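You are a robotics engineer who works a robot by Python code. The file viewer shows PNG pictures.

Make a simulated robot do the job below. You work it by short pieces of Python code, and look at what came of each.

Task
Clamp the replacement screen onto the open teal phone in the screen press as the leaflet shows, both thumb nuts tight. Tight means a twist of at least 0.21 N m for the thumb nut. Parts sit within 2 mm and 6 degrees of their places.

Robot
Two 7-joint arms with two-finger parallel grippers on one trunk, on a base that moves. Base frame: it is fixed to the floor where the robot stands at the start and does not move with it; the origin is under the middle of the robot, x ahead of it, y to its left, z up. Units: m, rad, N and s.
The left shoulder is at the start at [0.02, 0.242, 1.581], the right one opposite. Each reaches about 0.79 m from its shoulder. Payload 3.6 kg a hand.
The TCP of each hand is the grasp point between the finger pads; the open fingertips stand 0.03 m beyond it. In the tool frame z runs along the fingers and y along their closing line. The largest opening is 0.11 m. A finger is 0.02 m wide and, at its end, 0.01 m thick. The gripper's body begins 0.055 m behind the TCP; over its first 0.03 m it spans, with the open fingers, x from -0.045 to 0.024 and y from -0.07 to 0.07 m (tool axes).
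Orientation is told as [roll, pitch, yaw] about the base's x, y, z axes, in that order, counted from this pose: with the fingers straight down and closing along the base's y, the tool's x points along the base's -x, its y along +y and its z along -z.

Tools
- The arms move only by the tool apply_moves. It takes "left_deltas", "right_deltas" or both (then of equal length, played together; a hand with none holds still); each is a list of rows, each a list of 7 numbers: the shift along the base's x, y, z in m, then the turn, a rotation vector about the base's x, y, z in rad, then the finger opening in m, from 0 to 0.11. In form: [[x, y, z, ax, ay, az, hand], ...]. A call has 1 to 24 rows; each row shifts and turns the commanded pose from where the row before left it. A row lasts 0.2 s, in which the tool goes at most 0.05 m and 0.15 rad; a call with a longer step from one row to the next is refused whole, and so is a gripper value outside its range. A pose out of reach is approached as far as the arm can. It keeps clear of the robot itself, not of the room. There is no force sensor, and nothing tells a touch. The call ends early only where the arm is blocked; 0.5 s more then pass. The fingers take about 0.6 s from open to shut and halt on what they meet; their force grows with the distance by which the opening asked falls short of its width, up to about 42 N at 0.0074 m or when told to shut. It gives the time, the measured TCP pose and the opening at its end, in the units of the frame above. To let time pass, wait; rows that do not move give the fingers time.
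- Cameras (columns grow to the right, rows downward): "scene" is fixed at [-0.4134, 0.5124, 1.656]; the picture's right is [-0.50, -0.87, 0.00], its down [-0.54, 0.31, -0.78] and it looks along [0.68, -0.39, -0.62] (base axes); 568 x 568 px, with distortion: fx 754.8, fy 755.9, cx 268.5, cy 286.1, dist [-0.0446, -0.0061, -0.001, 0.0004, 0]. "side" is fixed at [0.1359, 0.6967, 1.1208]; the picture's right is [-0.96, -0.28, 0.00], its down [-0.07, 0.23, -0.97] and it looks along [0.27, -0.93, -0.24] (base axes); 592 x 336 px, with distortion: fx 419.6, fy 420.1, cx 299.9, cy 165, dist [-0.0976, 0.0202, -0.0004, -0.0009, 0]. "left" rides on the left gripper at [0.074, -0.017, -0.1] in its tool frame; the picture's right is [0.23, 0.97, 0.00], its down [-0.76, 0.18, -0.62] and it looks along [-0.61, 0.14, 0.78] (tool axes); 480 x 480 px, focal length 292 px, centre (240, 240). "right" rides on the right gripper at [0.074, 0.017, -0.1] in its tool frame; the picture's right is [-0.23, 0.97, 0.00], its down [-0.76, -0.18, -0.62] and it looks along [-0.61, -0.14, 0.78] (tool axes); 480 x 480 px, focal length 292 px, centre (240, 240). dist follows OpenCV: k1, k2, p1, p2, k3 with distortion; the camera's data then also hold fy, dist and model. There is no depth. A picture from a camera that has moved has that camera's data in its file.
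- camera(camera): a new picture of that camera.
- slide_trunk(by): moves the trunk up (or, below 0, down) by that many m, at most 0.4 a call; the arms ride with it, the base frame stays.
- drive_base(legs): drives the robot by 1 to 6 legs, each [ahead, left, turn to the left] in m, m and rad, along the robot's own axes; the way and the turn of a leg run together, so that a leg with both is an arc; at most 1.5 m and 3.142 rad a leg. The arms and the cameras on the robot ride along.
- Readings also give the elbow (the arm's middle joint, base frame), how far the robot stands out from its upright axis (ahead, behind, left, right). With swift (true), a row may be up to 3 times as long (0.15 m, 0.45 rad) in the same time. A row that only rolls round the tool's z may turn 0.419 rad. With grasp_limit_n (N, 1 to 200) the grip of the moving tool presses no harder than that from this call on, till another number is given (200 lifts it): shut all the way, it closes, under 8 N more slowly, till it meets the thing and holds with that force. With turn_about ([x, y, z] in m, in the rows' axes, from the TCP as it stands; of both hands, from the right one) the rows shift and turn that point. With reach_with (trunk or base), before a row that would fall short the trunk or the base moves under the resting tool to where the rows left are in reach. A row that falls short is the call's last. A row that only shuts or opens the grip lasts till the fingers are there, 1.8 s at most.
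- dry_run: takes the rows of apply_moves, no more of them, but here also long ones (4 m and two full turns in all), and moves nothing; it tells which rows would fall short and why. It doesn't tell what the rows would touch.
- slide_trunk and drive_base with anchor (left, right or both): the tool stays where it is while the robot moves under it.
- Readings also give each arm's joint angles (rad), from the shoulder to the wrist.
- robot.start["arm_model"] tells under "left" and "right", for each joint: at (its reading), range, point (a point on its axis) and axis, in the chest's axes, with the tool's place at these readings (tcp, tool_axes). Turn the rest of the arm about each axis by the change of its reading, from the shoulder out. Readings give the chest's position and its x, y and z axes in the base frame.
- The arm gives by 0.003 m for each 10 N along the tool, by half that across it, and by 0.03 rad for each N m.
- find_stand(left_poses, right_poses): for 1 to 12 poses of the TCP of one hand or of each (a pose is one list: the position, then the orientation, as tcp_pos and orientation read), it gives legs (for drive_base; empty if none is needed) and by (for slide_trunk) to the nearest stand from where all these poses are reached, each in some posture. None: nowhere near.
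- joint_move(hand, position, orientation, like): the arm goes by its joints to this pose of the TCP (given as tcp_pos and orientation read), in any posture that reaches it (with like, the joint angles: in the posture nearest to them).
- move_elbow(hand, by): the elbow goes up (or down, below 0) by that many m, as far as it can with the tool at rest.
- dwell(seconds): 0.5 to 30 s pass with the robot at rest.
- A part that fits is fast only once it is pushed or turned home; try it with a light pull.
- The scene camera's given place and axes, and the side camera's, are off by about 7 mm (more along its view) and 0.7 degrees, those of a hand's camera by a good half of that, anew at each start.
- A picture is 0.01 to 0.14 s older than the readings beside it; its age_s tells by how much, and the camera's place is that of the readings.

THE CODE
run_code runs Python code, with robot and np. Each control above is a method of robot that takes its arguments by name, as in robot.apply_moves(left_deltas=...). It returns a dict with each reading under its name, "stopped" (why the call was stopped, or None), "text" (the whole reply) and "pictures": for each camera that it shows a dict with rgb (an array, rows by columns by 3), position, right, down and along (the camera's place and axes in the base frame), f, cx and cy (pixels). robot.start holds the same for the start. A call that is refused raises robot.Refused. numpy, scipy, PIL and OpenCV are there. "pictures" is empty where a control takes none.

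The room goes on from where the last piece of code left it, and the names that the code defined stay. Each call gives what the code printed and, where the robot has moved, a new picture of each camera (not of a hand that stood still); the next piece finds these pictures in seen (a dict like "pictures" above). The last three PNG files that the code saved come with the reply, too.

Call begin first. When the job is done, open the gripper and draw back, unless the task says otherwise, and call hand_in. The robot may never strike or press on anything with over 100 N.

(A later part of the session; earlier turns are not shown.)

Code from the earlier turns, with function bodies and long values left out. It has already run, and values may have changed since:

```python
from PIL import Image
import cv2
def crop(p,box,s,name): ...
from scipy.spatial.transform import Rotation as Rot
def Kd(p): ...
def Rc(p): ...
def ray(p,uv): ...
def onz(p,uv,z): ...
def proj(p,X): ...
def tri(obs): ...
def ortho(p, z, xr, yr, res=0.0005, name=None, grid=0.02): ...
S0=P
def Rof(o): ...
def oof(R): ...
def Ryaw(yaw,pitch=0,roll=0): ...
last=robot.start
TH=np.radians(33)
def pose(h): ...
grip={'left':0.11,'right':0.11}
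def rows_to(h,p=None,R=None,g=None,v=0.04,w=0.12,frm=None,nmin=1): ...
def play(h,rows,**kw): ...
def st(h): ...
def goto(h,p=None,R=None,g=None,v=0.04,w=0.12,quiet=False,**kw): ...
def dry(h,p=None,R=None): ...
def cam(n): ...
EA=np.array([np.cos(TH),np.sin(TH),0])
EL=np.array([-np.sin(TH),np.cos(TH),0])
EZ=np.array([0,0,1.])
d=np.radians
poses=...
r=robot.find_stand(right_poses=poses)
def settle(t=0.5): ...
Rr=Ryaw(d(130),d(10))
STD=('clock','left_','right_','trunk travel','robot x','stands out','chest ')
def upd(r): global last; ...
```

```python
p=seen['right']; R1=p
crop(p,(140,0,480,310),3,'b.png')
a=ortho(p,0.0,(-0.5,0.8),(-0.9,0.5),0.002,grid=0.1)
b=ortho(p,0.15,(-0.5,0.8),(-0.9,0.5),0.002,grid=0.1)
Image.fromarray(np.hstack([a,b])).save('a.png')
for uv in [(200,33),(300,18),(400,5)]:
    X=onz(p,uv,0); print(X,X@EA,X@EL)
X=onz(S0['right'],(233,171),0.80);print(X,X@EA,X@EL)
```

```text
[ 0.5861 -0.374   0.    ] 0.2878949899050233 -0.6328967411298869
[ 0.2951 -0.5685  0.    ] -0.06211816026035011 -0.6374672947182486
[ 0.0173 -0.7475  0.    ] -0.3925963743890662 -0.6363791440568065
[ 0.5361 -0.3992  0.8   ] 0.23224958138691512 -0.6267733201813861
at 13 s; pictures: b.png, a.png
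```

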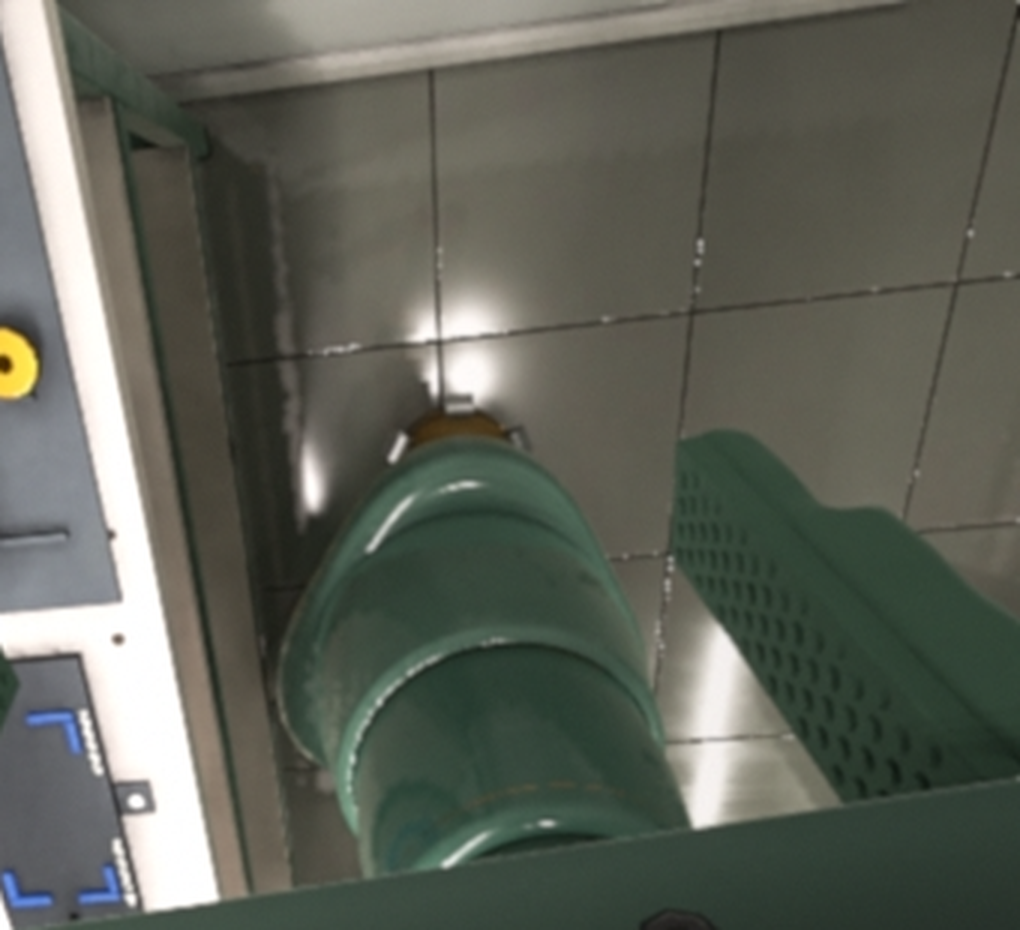

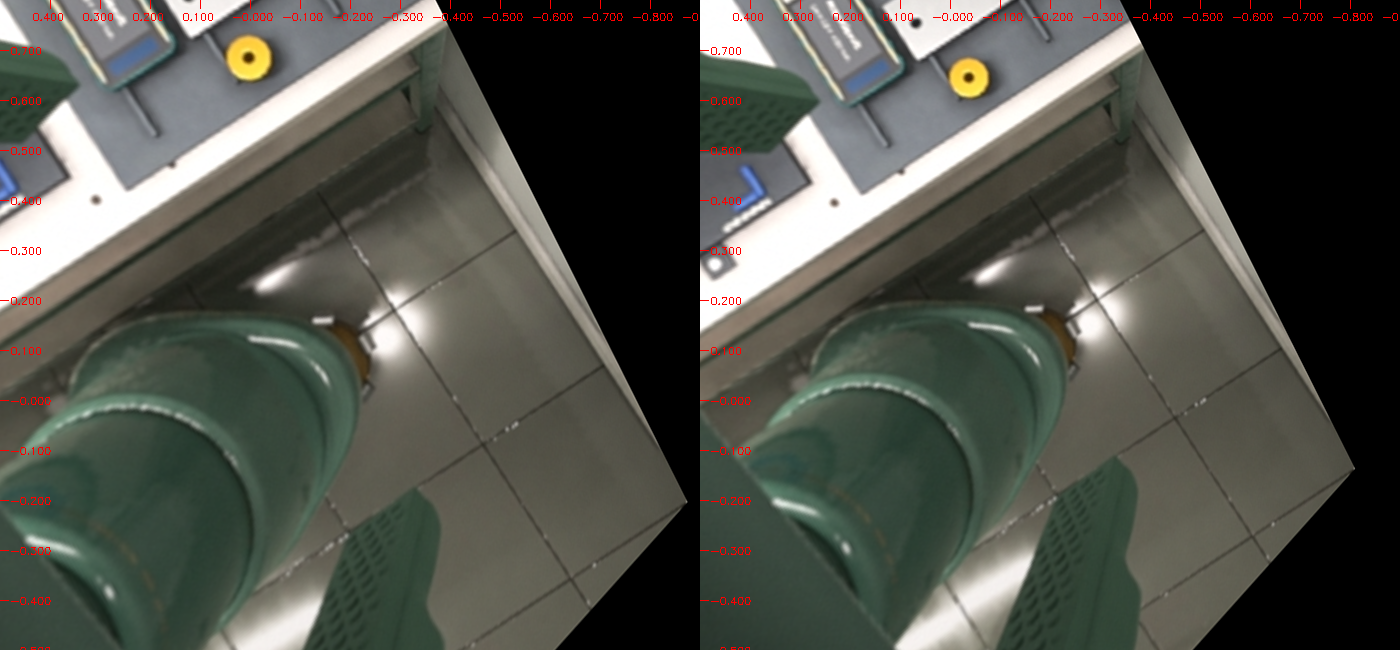

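```python
goto('right',[0.36,-0.22,1.14],Ryaw(d(0)))
r=upd(robot.drive_base(legs=[[0,0,0.58]]))
print(r['text'])
```

```text
!! None ["right joints allow a turn about the tool's z of: [1.571, -4.363]"]
right p [ 0.3588 -0.2209  1.1405] o(deg) [ 0.17  0.17 -0.23] g 0.1102 q [0.541, 0.721, -1.035, 1.787, 1.388, -1.799, 1.452] elb [0.1616, -0.4274, 1.3721] t 17.3
clock: 19.3
left_tcp_pos: [0.09, 0.4104, 1.1511]
left_orientation: [0.005, -0.001, 0.573]
left_gripper_width: 0.1101
left_joint angles: [-0.044, 0.675, -0.333, 2.019, 1.321, -2.082, 1.243]
left_elbow: [-0.1992, 0.382, 1.33]
right_tcp_pos: [0.422, 0.0055, 1.1414]
right_orientation: [0.0, 0.003, 0.561]
right_gripper_width: 0.1102
right_joint angles: [0.541, 0.721, -1.035, 1.787, 1.388, -1.799, 1.45]
right_elbow: [0.3665, -0.2766, 1.3762]
trunk travel left (down, up): [-0.695, 0.068]
robot x, y, heading: [-0.0037, -0.0003, 0.563]
stands out: [0.413, 0.318, 0.506, 0.505]
chest position: [0.0002, 0.0015, 1.5823]
chest axes: [[0.8449, 0.5349, -0.0016], [-0.5349, 0.8449, 0.0002], [0.0014, 0.0007, 1.0]]
at 19 s; pictures: scene, right, left, side
```

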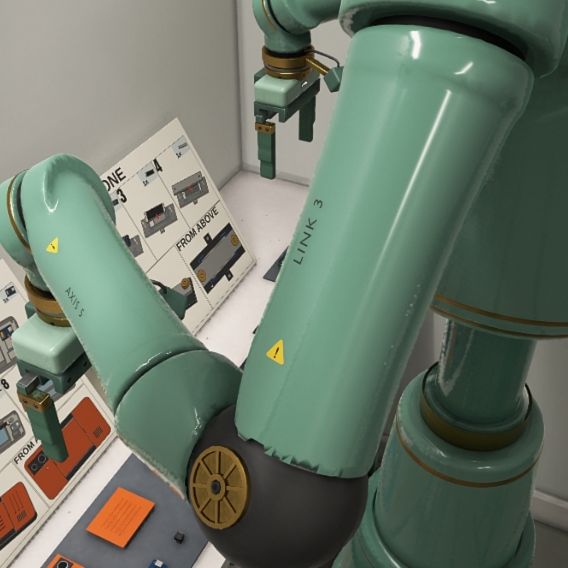

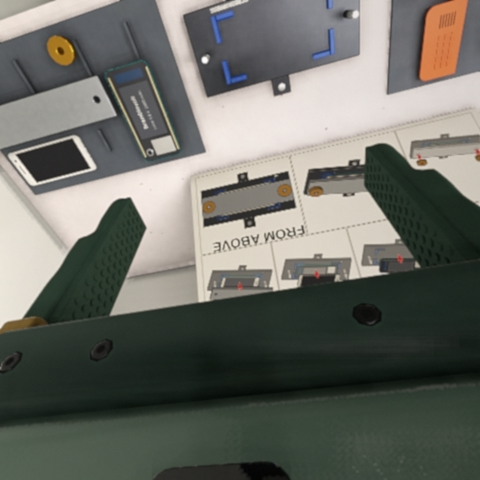

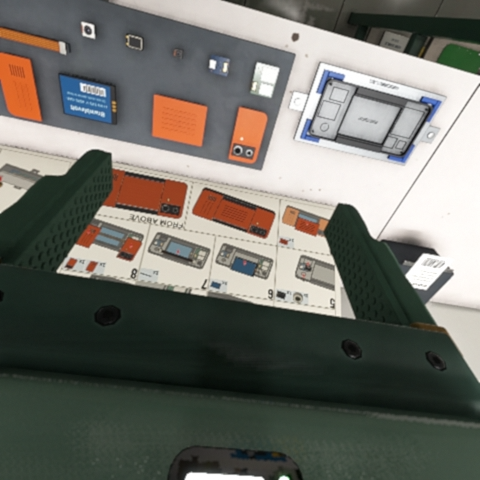

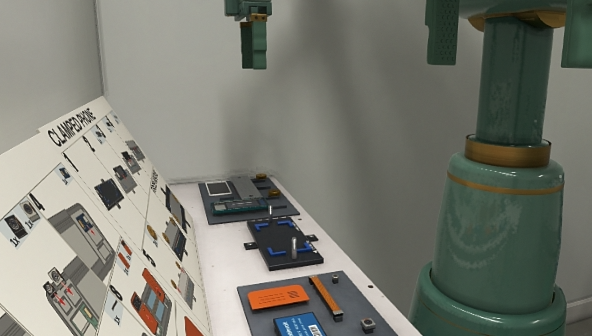

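```python
def T(a,l,z): return a*EA+l*EL+z*EZ
def toT(X): X=np.asarray(X); return np.stack([X@EA,X@EL,X@EZ],-1)
R2=seen['right']
r=upd(robot.slide_trunk(by=-0.1)); st('left');st('right')
r=upd(robot.slide_trunk(by=-0.23,anchor='both')); print(r['text'])
```

```text
left p [0.0911 0.4109 1.0509] o(deg) [ 0.29 -0.06 32.77] g 0.1101 q [0.201, 0.962, -0.745, 2.028, 1.349, -1.754, 1.347] elb [-0.1901, 0.4542, 1.2931] t 21.1
right p [0.4216 0.0048 1.0405] o(deg) [-0.11  0.17 32.14] g 0.1102 q [0.621, 0.756, -1.145, 1.798, 1.4, -1.728, 1.471] elb [0.38, -0.2792, 1.2888] t 21.1
clock: 25.0
left_tcp_pos: [0.0902, 0.4119, 1.0526]
left_orientation: [0.004, -0.001, 0.573]
left_gripper_width: 0.1101
left_joint angles: [0.808, 1.29, -0.679, 2.494, 2.267, -2.217, 1.888]
left_elbow: [-0.1668, 0.5284, 1.189]
right_tcp_pos: [0.4212, 0.0045, 1.0423]
right_orientation: [0.0, 0.003, 0.561]
right_gripper_width: 0.1102
right_joint angles: [1.239, 0.955, -1.154, 2.272, 2.21, -2.213, 2.039]
right_elbow: [0.4629, -0.2763, 1.1786]
trunk travel left (down, up): [-0.365, 0.398]
robot x, y, heading: [-0.0037, -0.0003, 0.563]
stands out: [0.417, 0.318, 0.607, 0.551]
chest position: [0.0296, 0.0198, 1.2536]
chest axes: [[0.8416, 0.5316, -0.0953], [-0.5341, 0.8454, 0.0], [0.0806, 0.051, 0.9954]]
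at 25 s; pictures: scene, right, left, side
```

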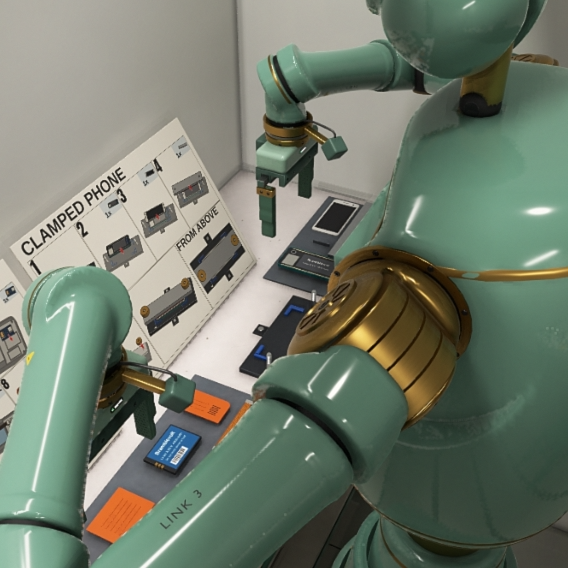

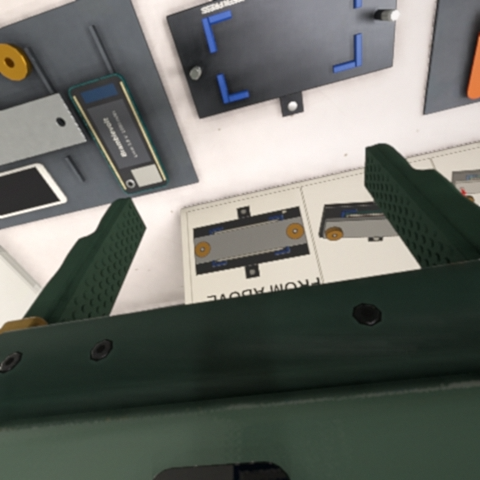

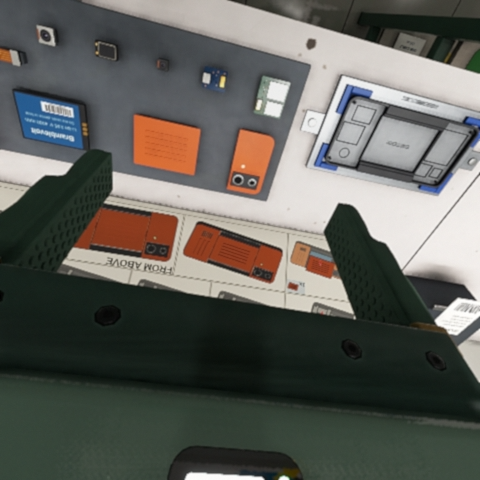

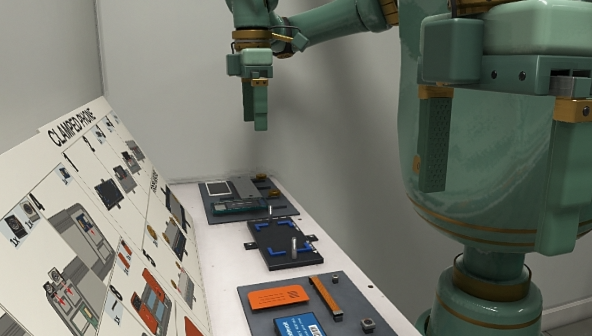

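```python
def Rt(psi,pitch=0,roll=0): return Ryaw(TH+d(psi),d(pitch),d(roll))
def psi_of(R): return np.degrees(np.arctan2(-R[1,0],-R[0,0])-TH)
def stT(h):
    p,R=pose(h); zt=toT(R[:,2])
    print(h,'T',toT(p),'psi %.2f'%psi_of(R),'ztilt',zt[:2].round(4),'g',last[h+'_gripper_width'],'q',last[h+'_joint angles'],'elbT',toT(last[h+'_elbow']).round(3),'t',last['clock'])
def upd(r):
    global last
    last=r
    ex=[l for l in r['text'].split('\n') if l.strip() and not l.startswith(STD) and 'allow a turn' not in l]
    if r.get('stopped') or ex: print('!!',r.get('stopped'),ex)
    return r
def go(h,a,l,z,psi=None,pitch=0,roll=0,g=None,v=0.04,w=0.12,quiet=False,**kw):
    r=goto(h,T(a,l,z),None if psi is None else Rt(psi,pitch,roll),g,v,w,True,**kw)
    if not quiet: stT(h)
    return r
V=[]
def snap(h,tag='',wait=True):
    if wait: settle()
    r=robot.camera(camera=h); p=dict(r['pictures'][h])
    if h in('left','right'):
        p['tp'],p['tR']=pose(h); p['hand']=h; p['g']=last[h+'_gripper_width']; p['q']=last[h+'_joint angles']
    p['tag']=tag; V.append(p); return p
def sheet(ps,name,box=(0,0,480,300),s=1,cols=3):
    ims=[np.array(Image.fromarray(p['rgb']).crop(box).resize((int((box[2]-box[0])*s),int((box[3]-box[1])*s)),Image.LANCZOS)) for p in ps]
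    while len(ims)%cols: ims.append(np.zeros_like(ims[0]))
    Image.fromarray(np.vstack([np.hstack(ims[i:i+cols]) for i in range(0,len(ims),cols)])).save(name)
for psi in (0,45,90,135,180,225):
    go('right',0.32,-0.187,0.93,psi,quiet=True); p=snap('right','press%d'%psi); stT('right')
print(robot.camera(camera='right').keys())
print(V[-1]['tR'].T@(V[-1]['position']-V[-1]['tp']), V[0]['tR'].T@(V[0]['position']-V[0]['tp']))
sheet(V,'a.png')
```

```text
right T [ 0.3192 -0.1856  0.9294] psi 0.06 ztilt [0.004 0.004] g 0.1102 q [0.909, 0.84, -1.229, 2.285, 1.747, -2.084, 2.019] elbT [ 0.224 -0.459  1.1  ] t 26.6
right T [ 0.3217 -0.1882  0.9292] psi 45.04 ztilt [-0.0035 -0.005 ] g 0.1102 q [0.876, 0.831, -1.187, 2.276, 1.766, -2.128, 1.239] elbT [ 0.217 -0.456  1.091] t 28.9
right T [ 0.3192 -0.1855  0.929 ] psi 89.73 ztilt [0.005 0.006] g 0.1102 q [0.826, 0.82, -1.136, 2.292, 1.763, -2.166, 0.473] elbT [ 0.213 -0.454  1.086] t 31.2
right T [ 0.321  -0.1877  0.9313] psi 135.11 ztilt [0.0014 0.0014] g 0.1102 q [0.773, 0.805, -1.07, 2.288, 1.789, -2.232, -0.311] elbT [ 0.205 -0.451  1.075] t 33.5
right T [ 0.3198 -0.1872  0.9303] psi -179.96 ztilt [ 0.    -0.004] g 0.1102 q [0.712, 0.773, -1.007, 2.286, 1.808, -2.313, -1.066] elbT [ 0.199 -0.445  1.063] t 35.8
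right T [ 0.3197 -0.1872  0.9286] psi -135.22 ztilt [-0.0007  0.0007] g 0.1102 q [0.656, 0.749, -0.939, 2.283, 1.827, -2.375, -1.841] elbT [ 0.191 -0.44   1.053] t 38.0
dict_keys(['stopped', 'text', 'taken', 'pictures'])
[ 0.0734  0.0188 -0.1001] [ 0.0706  0.0158 -0.1005]
at 38 s; pictures: scene, right, side, a.png
```

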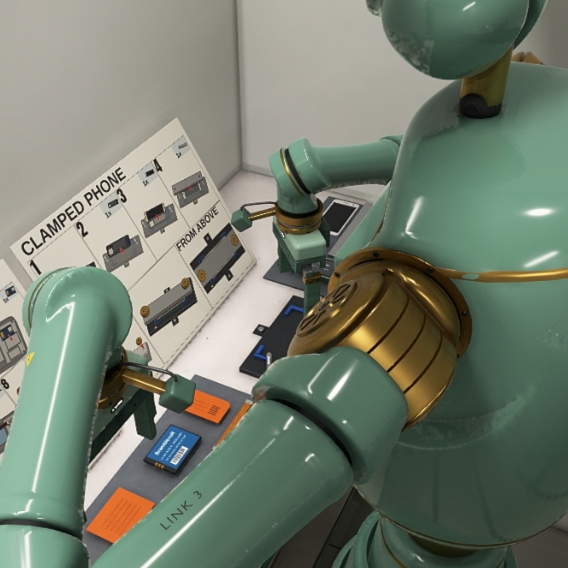

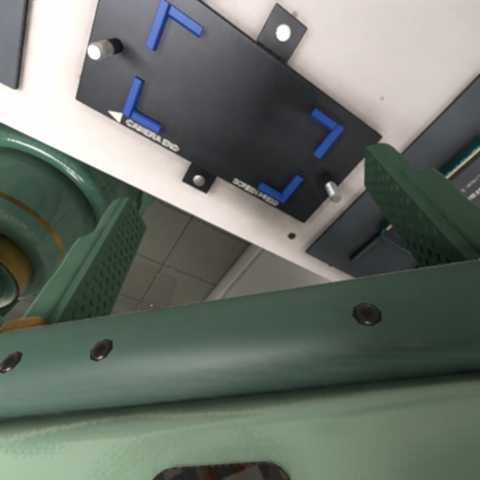

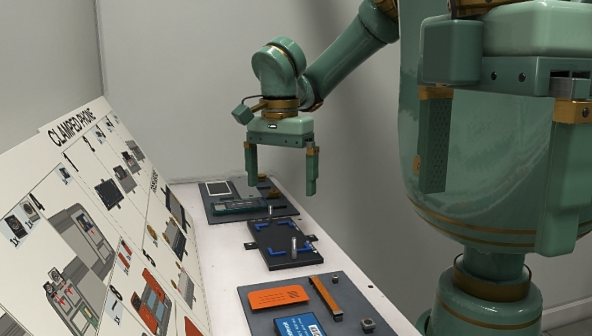

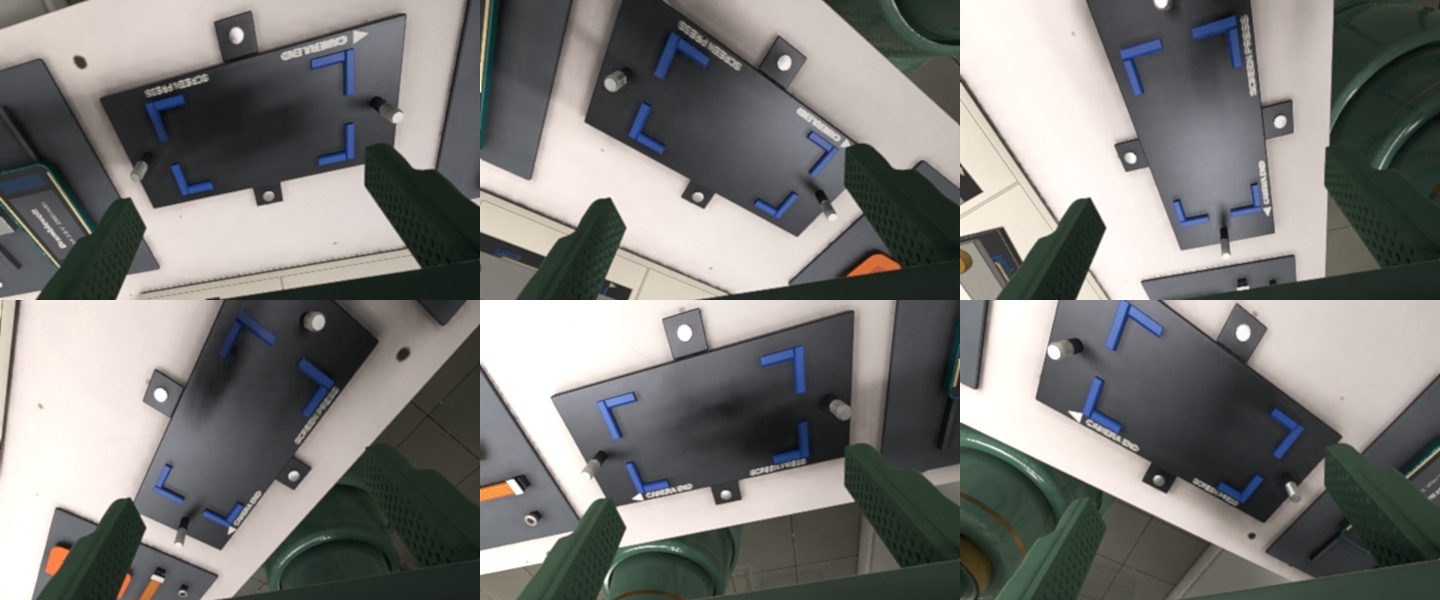

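```python
def camT(h):
    s=1 if h=='left' else -1
    # nominal camera axes in the tool frame, from the start picture
    p=robot.start['pictures'][h]; return p
for p in V:
    print(p['tag'],p['tR'].T@(p['position']-p['tp']),Rot.from_matrix(p['tR'].T@Rc(p)).as_rotvec(), toT(p['position']))
for k in range(3):
    settle(); p=cam('right'); print(last['right_tcp_pos'],last['right_orientation'],p['position'],p['along'],last['chest position'])
print(robot.camera(camera='right')['text'])
```

```text
press0 [ 0.0706  0.0158 -0.1005] [-0.4761 -0.6042  1.7226] [ 0.2482 -0.1703  1.0297]
press45 [ 0.0745  0.0155 -0.0993] [-0.4797 -0.6023  1.7235] [ 0.2584 -0.2295  1.0289]
press90 [ 0.0752  0.0162 -0.1008] [-0.4777 -0.604   1.724 ] [ 0.3021 -0.2612  1.0293]
press135 [ 0.0749  0.0186 -0.0993] [-0.4795 -0.6031  1.725 ] [ 0.3608 -0.2538  1.0306]
press180 [ 0.0735  0.0184 -0.0992] [-0.4774 -0.5999  1.7245] [ 0.3933 -0.2051  1.0296]
press225 [ 0.0734  0.0188 -0.1001] [-0.4771 -0.604   1.7238] [ 0.3851 -0.149   1.0287]
[0.3701, 0.0171, 0.9286] [-0.001, 0.0, -1.785] [0.4042 0.0848 1.0287] [-0.2691 -0.5625 -0.7818] [0.0289, 0.0186, 1.2505]
[0.3702, 0.017, 0.9286] [-0.001, 0.0, -1.785] [0.4042 0.0847 1.0287] [-0.2691 -0.5625 -0.7818] [0.0288, 0.0186, 1.2505]
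[0.3701, 0.0171, 0.9286] [-0.001, 0.0, -1.785] [0.4042 0.0847 1.0287] [-0.2691 -0.5625 -0.7818] [0.0289, 0.0186, 1.2505]
taken
at 40 s; pictures: scene, side
```

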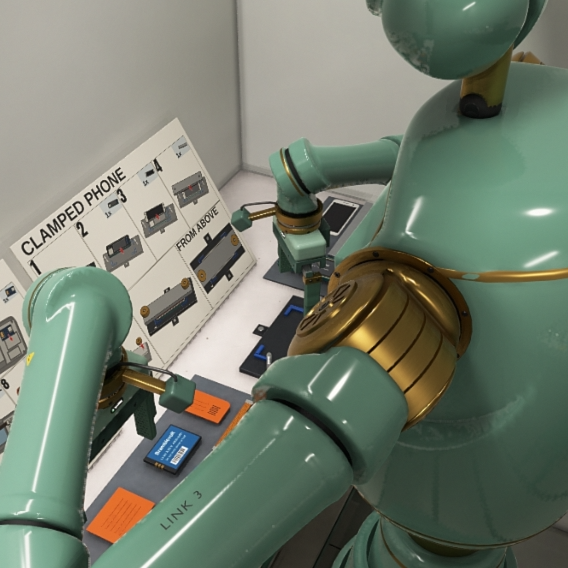

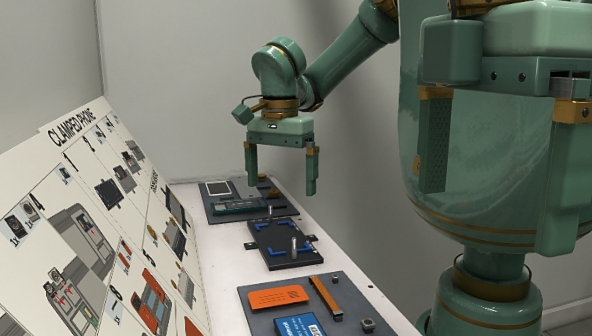

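```python
def orthoT(p,z,ar,lr,res=0.00025,name=None,grid=0.02):
    As=np.arange(ar[1],ar[0],-res); Ls=np.arange(lr[1],lr[0],-res)
    Ag,Lg=np.meshgrid(As,Ls,indexing='ij')
    X=Ag.reshape(-1,1)*EA+Lg.reshape(-1,1)*EL+z*EZ
    uv=proj(p,X).reshape(*Ag.shape,2).astype(np.float32)
    im=cv2.remap(np.ascontiguousarray(p['rgb']),uv[...,0],uv[...,1],cv2.INTER_CUBIC)
    if grid:
        for x in np.arange(np.ceil(ar[0]/grid)*grid,ar[1],grid):
            r=int(round((ar[1]-x)/res)); cv2.line(im,(0,r),(8,r),(255,0,0),1); cv2.putText(im,'%.3f'%x,(10,r+4),0,0.35,(255,0,0),1)
        for y in np.arange(np.ceil(lr[0]/grid)*grid,lr[1],grid):
            c=int(round((lr[1]-y)/res)); cv2.line(im,(c,0),(c,8),(255,0,0),1); cv2.putText(im,'%.3f'%y,(c-18,20),0,0.35,(255,0,0),1)
    if name: Image.fromarray(im).save(name)
    return im
Image.fromarray(np.vstack([orthoT(V[i],0.812,(0.24,0.40),(-0.31,-0.06),0.00025) for i in (0,4)])).save('a.png')
crop(V[0],(90,0,420,220),4.5,'b.png')
crop(V[4],(60,0,390,220),4.5,'c.png')
```

```text
at 40 s; pictures: a.png, b.png, c.png
```

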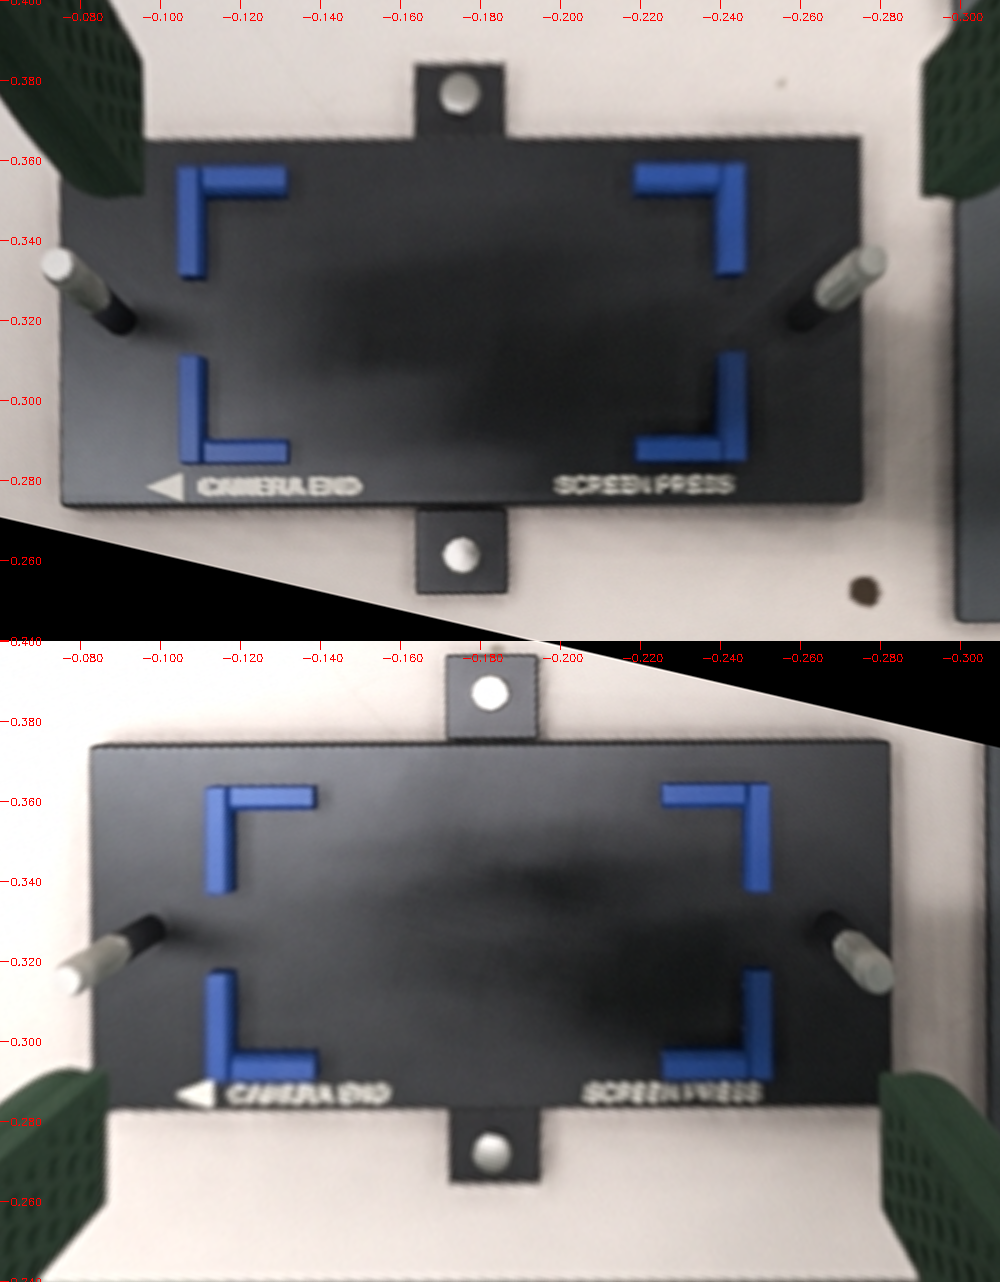

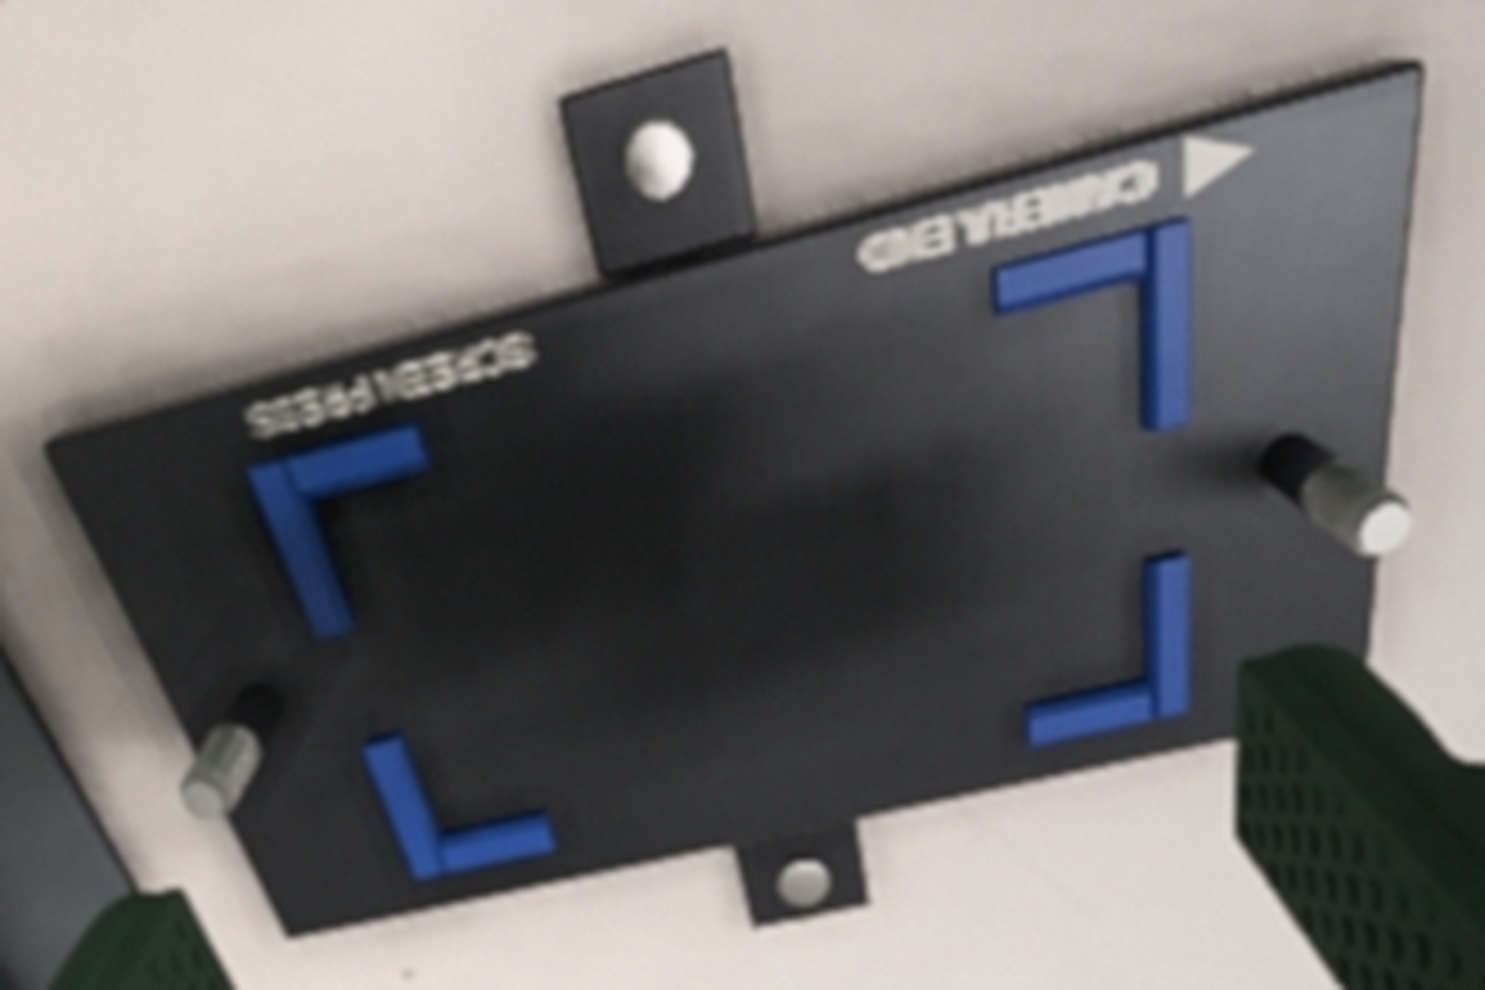

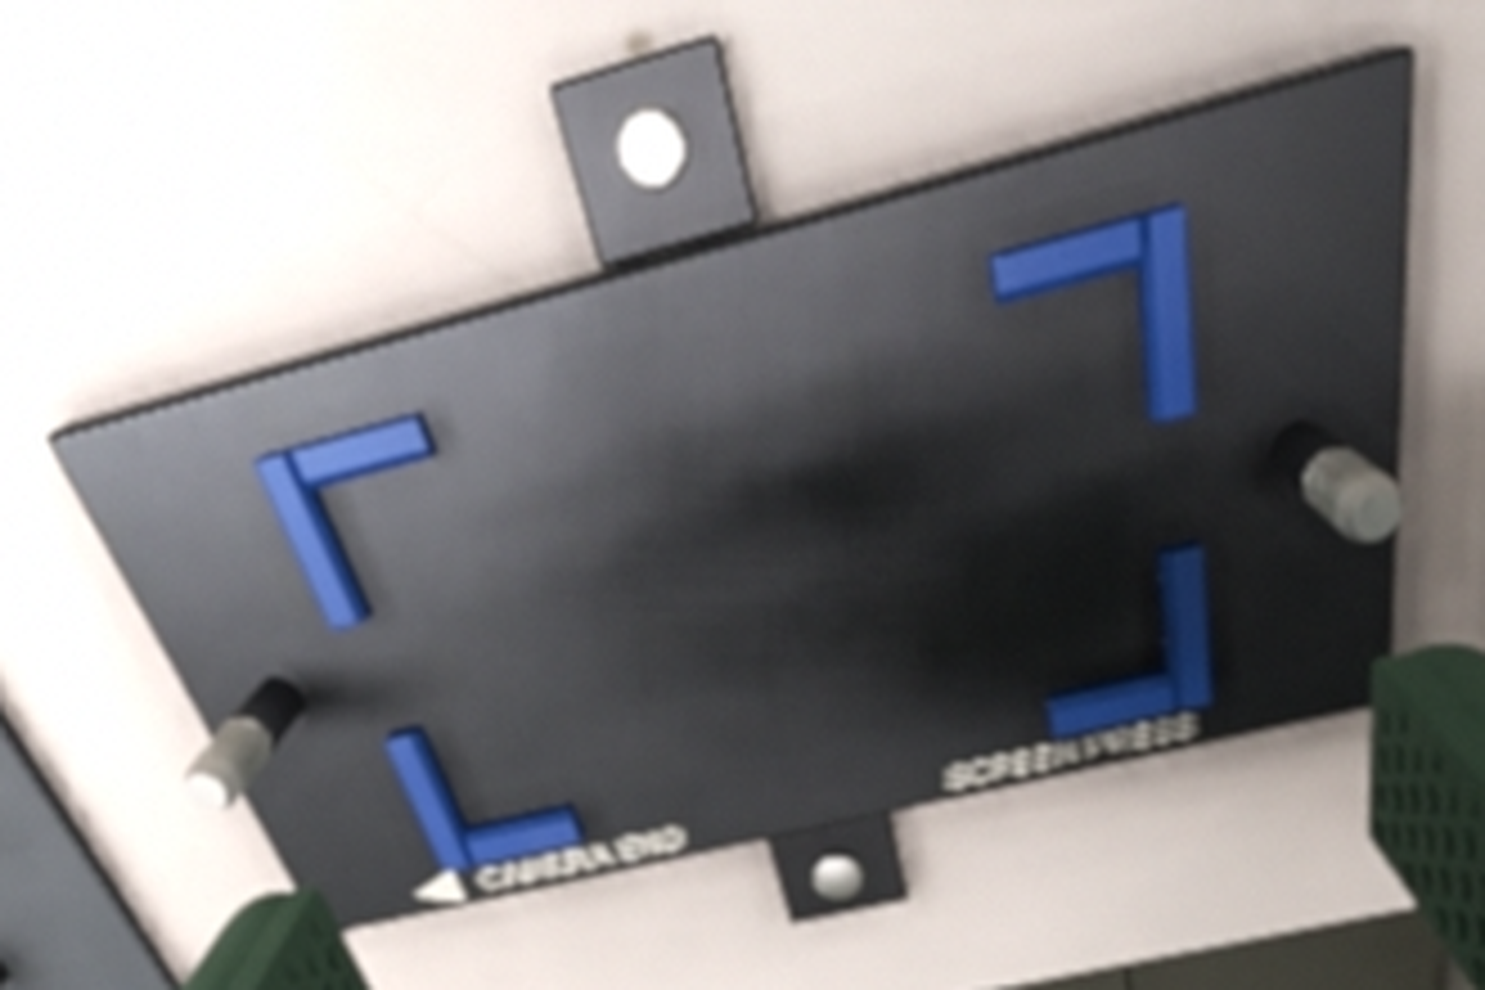

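```python
cmd={h:list(pose(h)) for h in('left','right')}
def play(h,rows,**kw):
    for i in range(0,len(rows),24):
        ch=rows[i:i+24]
        r=upd(robot.apply_moves(**{h+'_deltas':ch},**kw))
        grip[h]=ch[-1][6]
        for q in ch:
            cmd[h][0]=cmd[h][0]+np.array(q[:3]); cmd[h][1]=Rot.from_rotvec(q[3:6]).as_matrix()@cmd[h][1]
        if r.get('stopped'):
            print('rebased'); cmd[h]=list(pose(h)); break
    return r
def goto(h,p=None,R=None,g=None,v=0.04,w=0.12,quiet=False,**kw):
    r=play(h,rows_to(h,p,R,g,v,w,frm=cmd[h]),**kw)
    if not quiet: stT(h)
    return r
def stT(h):
    p,R=pose(h); zt=toT(R[:,2])
    e=toT(p-cmd[h][0])*1000; er=toT(Rot.from_matrix(R@cmd[h][1].T).as_rotvec())*1000
    print(h,'T',toT(p),'psi %.2f'%psi_of(R),'err mm',e.round(1),'mrad',er.round(0),'g',last[h+'_gripper_width'],'q',last[h+'_joint angles'],'elb',toT(last[h+'_elbow']).round(2),'t',last['clock'])
def snap(h,tag='',wait=True):
    if wait: settle()
    r=robot.camera(camera=h); p=dict(r['pictures'][h])
    if h in('left','right'):
        p['tp'],p['tR']=pose(h); p['hand']=h; p['g']=last[h+'_gripper_width']; p['q']=last[h+'_joint angles']
        p['cp'],p['cR']=cmd[h][0].copy(),cmd[h][1].copy(); p['chest']=(last['chest position'],last['chest axes'])
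    p['tag']=tag; V.append(p); return p
n0=len(V)
views=[(0.32,-0.18,0.93,270,0,0),(0.32,-0.18,0.89,270,0,0),(0.32,-0.18,0.89,180,0,0),(0.33,-0.18,1.0,180,0,0),(0.32,-0.18,0.89,90,0,0),(0.32,-0.14,0.93,90,15,0),(0.32,-0.22,0.96,90,-10,0),(0.30,-0.18,0.92,90,0,15),(0.34,-0.18,0.92,90,0,-15),(0.32,-0.18,0.89,0,0,0),(0.32,-0.15,1.0,0,0,0),(0.36,-0.2,0.92,0,15,0)]
for a,l,z,psi,pi,ro in views:
    go('right',a,l,z,psi,pi,ro,quiet=True); p=snap('right','press'); stT('right')
sheet(V[n0:],'a.png')
```

```text
right T [ 0.321  -0.1799  0.9315] psi -89.61 err mm [1.  0.1 1.5] mrad [ 3. -2.  7.] g 0.1102 q [0.602, 0.688, -0.873, 2.281, 1.88, -2.501, -2.571] elb [ 0.19 -0.42  1.03] t 41.9
right T [ 0.3216 -0.1804  0.8902] psi -89.61 err mm [ 1.6 -0.4  0.2] mrad [ 3. -2.  7.] g 0.1102 q [0.436, 0.618, -0.785, 2.204, 1.674, -2.457, -2.751] elb [ 0.16 -0.41  1.  ] t 43.6
right T [ 0.3203 -0.1806  0.8911] psi -179.68 err mm [ 0.3 -0.6  1.1] mrad [3. 0. 6.] g 0.1102 q [0.496, 0.665, -0.862, 2.21, 1.658, -2.372, -1.183] elb [ 0.17 -0.42  1.02] t 47.3
right T [ 0.3312 -0.1789  1.0019] psi -179.56 err mm [1.2 1.1 1.9] mrad [3. 0. 8.] g 0.1102 q [0.962, 0.756, -1.016, 2.325, 2.176, -2.471, -0.834] elb [ 0.24 -0.44  1.1 ] t 48.9
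right T [ 0.3198 -0.1785  0.8913] psi 90.24 err mm [-0.2  1.5  1.3] mrad [-2.  7.  4.] g 0.1102 q [0.688, 0.754, -1.087, 2.208, 1.63, -2.159, 0.384] elb [ 0.2  -0.44  1.05] t 52.5
right T [ 0.3195 -0.1393  0.9313] psi 90.24 err mm [-0.5  0.7  1.3] mrad [-2.  8.  2.] g 0.1102 q [1.115, 0.529, -1.48, 2.152, 2.051, -2.496, 0.97] elb [ 0.3  -0.38  1.1 ] t 54.1
right T [ 0.3177 -0.22    0.9603] psi 90.30 err mm [-2.3 -0.   0.3] mrad [1. 2. 6.] g 0.1102 q [0.661, 0.997, -0.833, 2.353, 1.838, -1.988, 0.188] elb [ 0.17 -0.49  1.1 ] t 55.8
right T [ 0.2992 -0.1792  0.9198] psi 90.42 err mm [-0.8  0.8 -0.2] mrad [-0.  1.  7.] g 0.1102 q [0.867, 0.766, -1.169, 2.157, 2.058, -2.243, 0.49] elb [ 0.23 -0.44  1.08] t 57.5
right T [ 0.3392 -0.1798  0.9211] psi 90.13 err mm [-0.8  0.2  1.1] mrad [-3.  1.  2.] g 0.1102 q [0.642, 0.775, -1.045, 2.349, 1.382, -2.161, 0.401] elb [ 0.19 -0.44  1.05] t 59.3
right T [ 0.3212 -0.1798  0.8912] psi 0.29 err mm [1.2 0.2 1.2] mrad [4. 1. 5.] g 0.1102 q [0.632, 0.738, -1.026, 2.203, 1.623, -2.192, 1.936] elb [ 0.19 -0.43  1.04] t 63.0
right T [ 0.3186 -0.1525  0.9996] psi 0.23 err mm [-1.4 -2.5 -0.4] mrad [-2.  4.  4.] g 0.1102 q [1.082, 0.712, -1.178, 2.34, 2.126, -2.36, 2.36] elb [ 0.27 -0.43  1.12] t 64.6
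right T [ 0.3579 -0.1993  0.9201] psi 0.17 err mm [-2.1  0.7  0.1] mrad [4. 2. 2.] g 0.1102 q [0.867, 0.721, -1.052, 1.943, 2.105, -2.327, 1.916] elb [ 0.24 -0.43  1.08] t 66.1
at 66 s; pictures: scene, right, side, a.png
```

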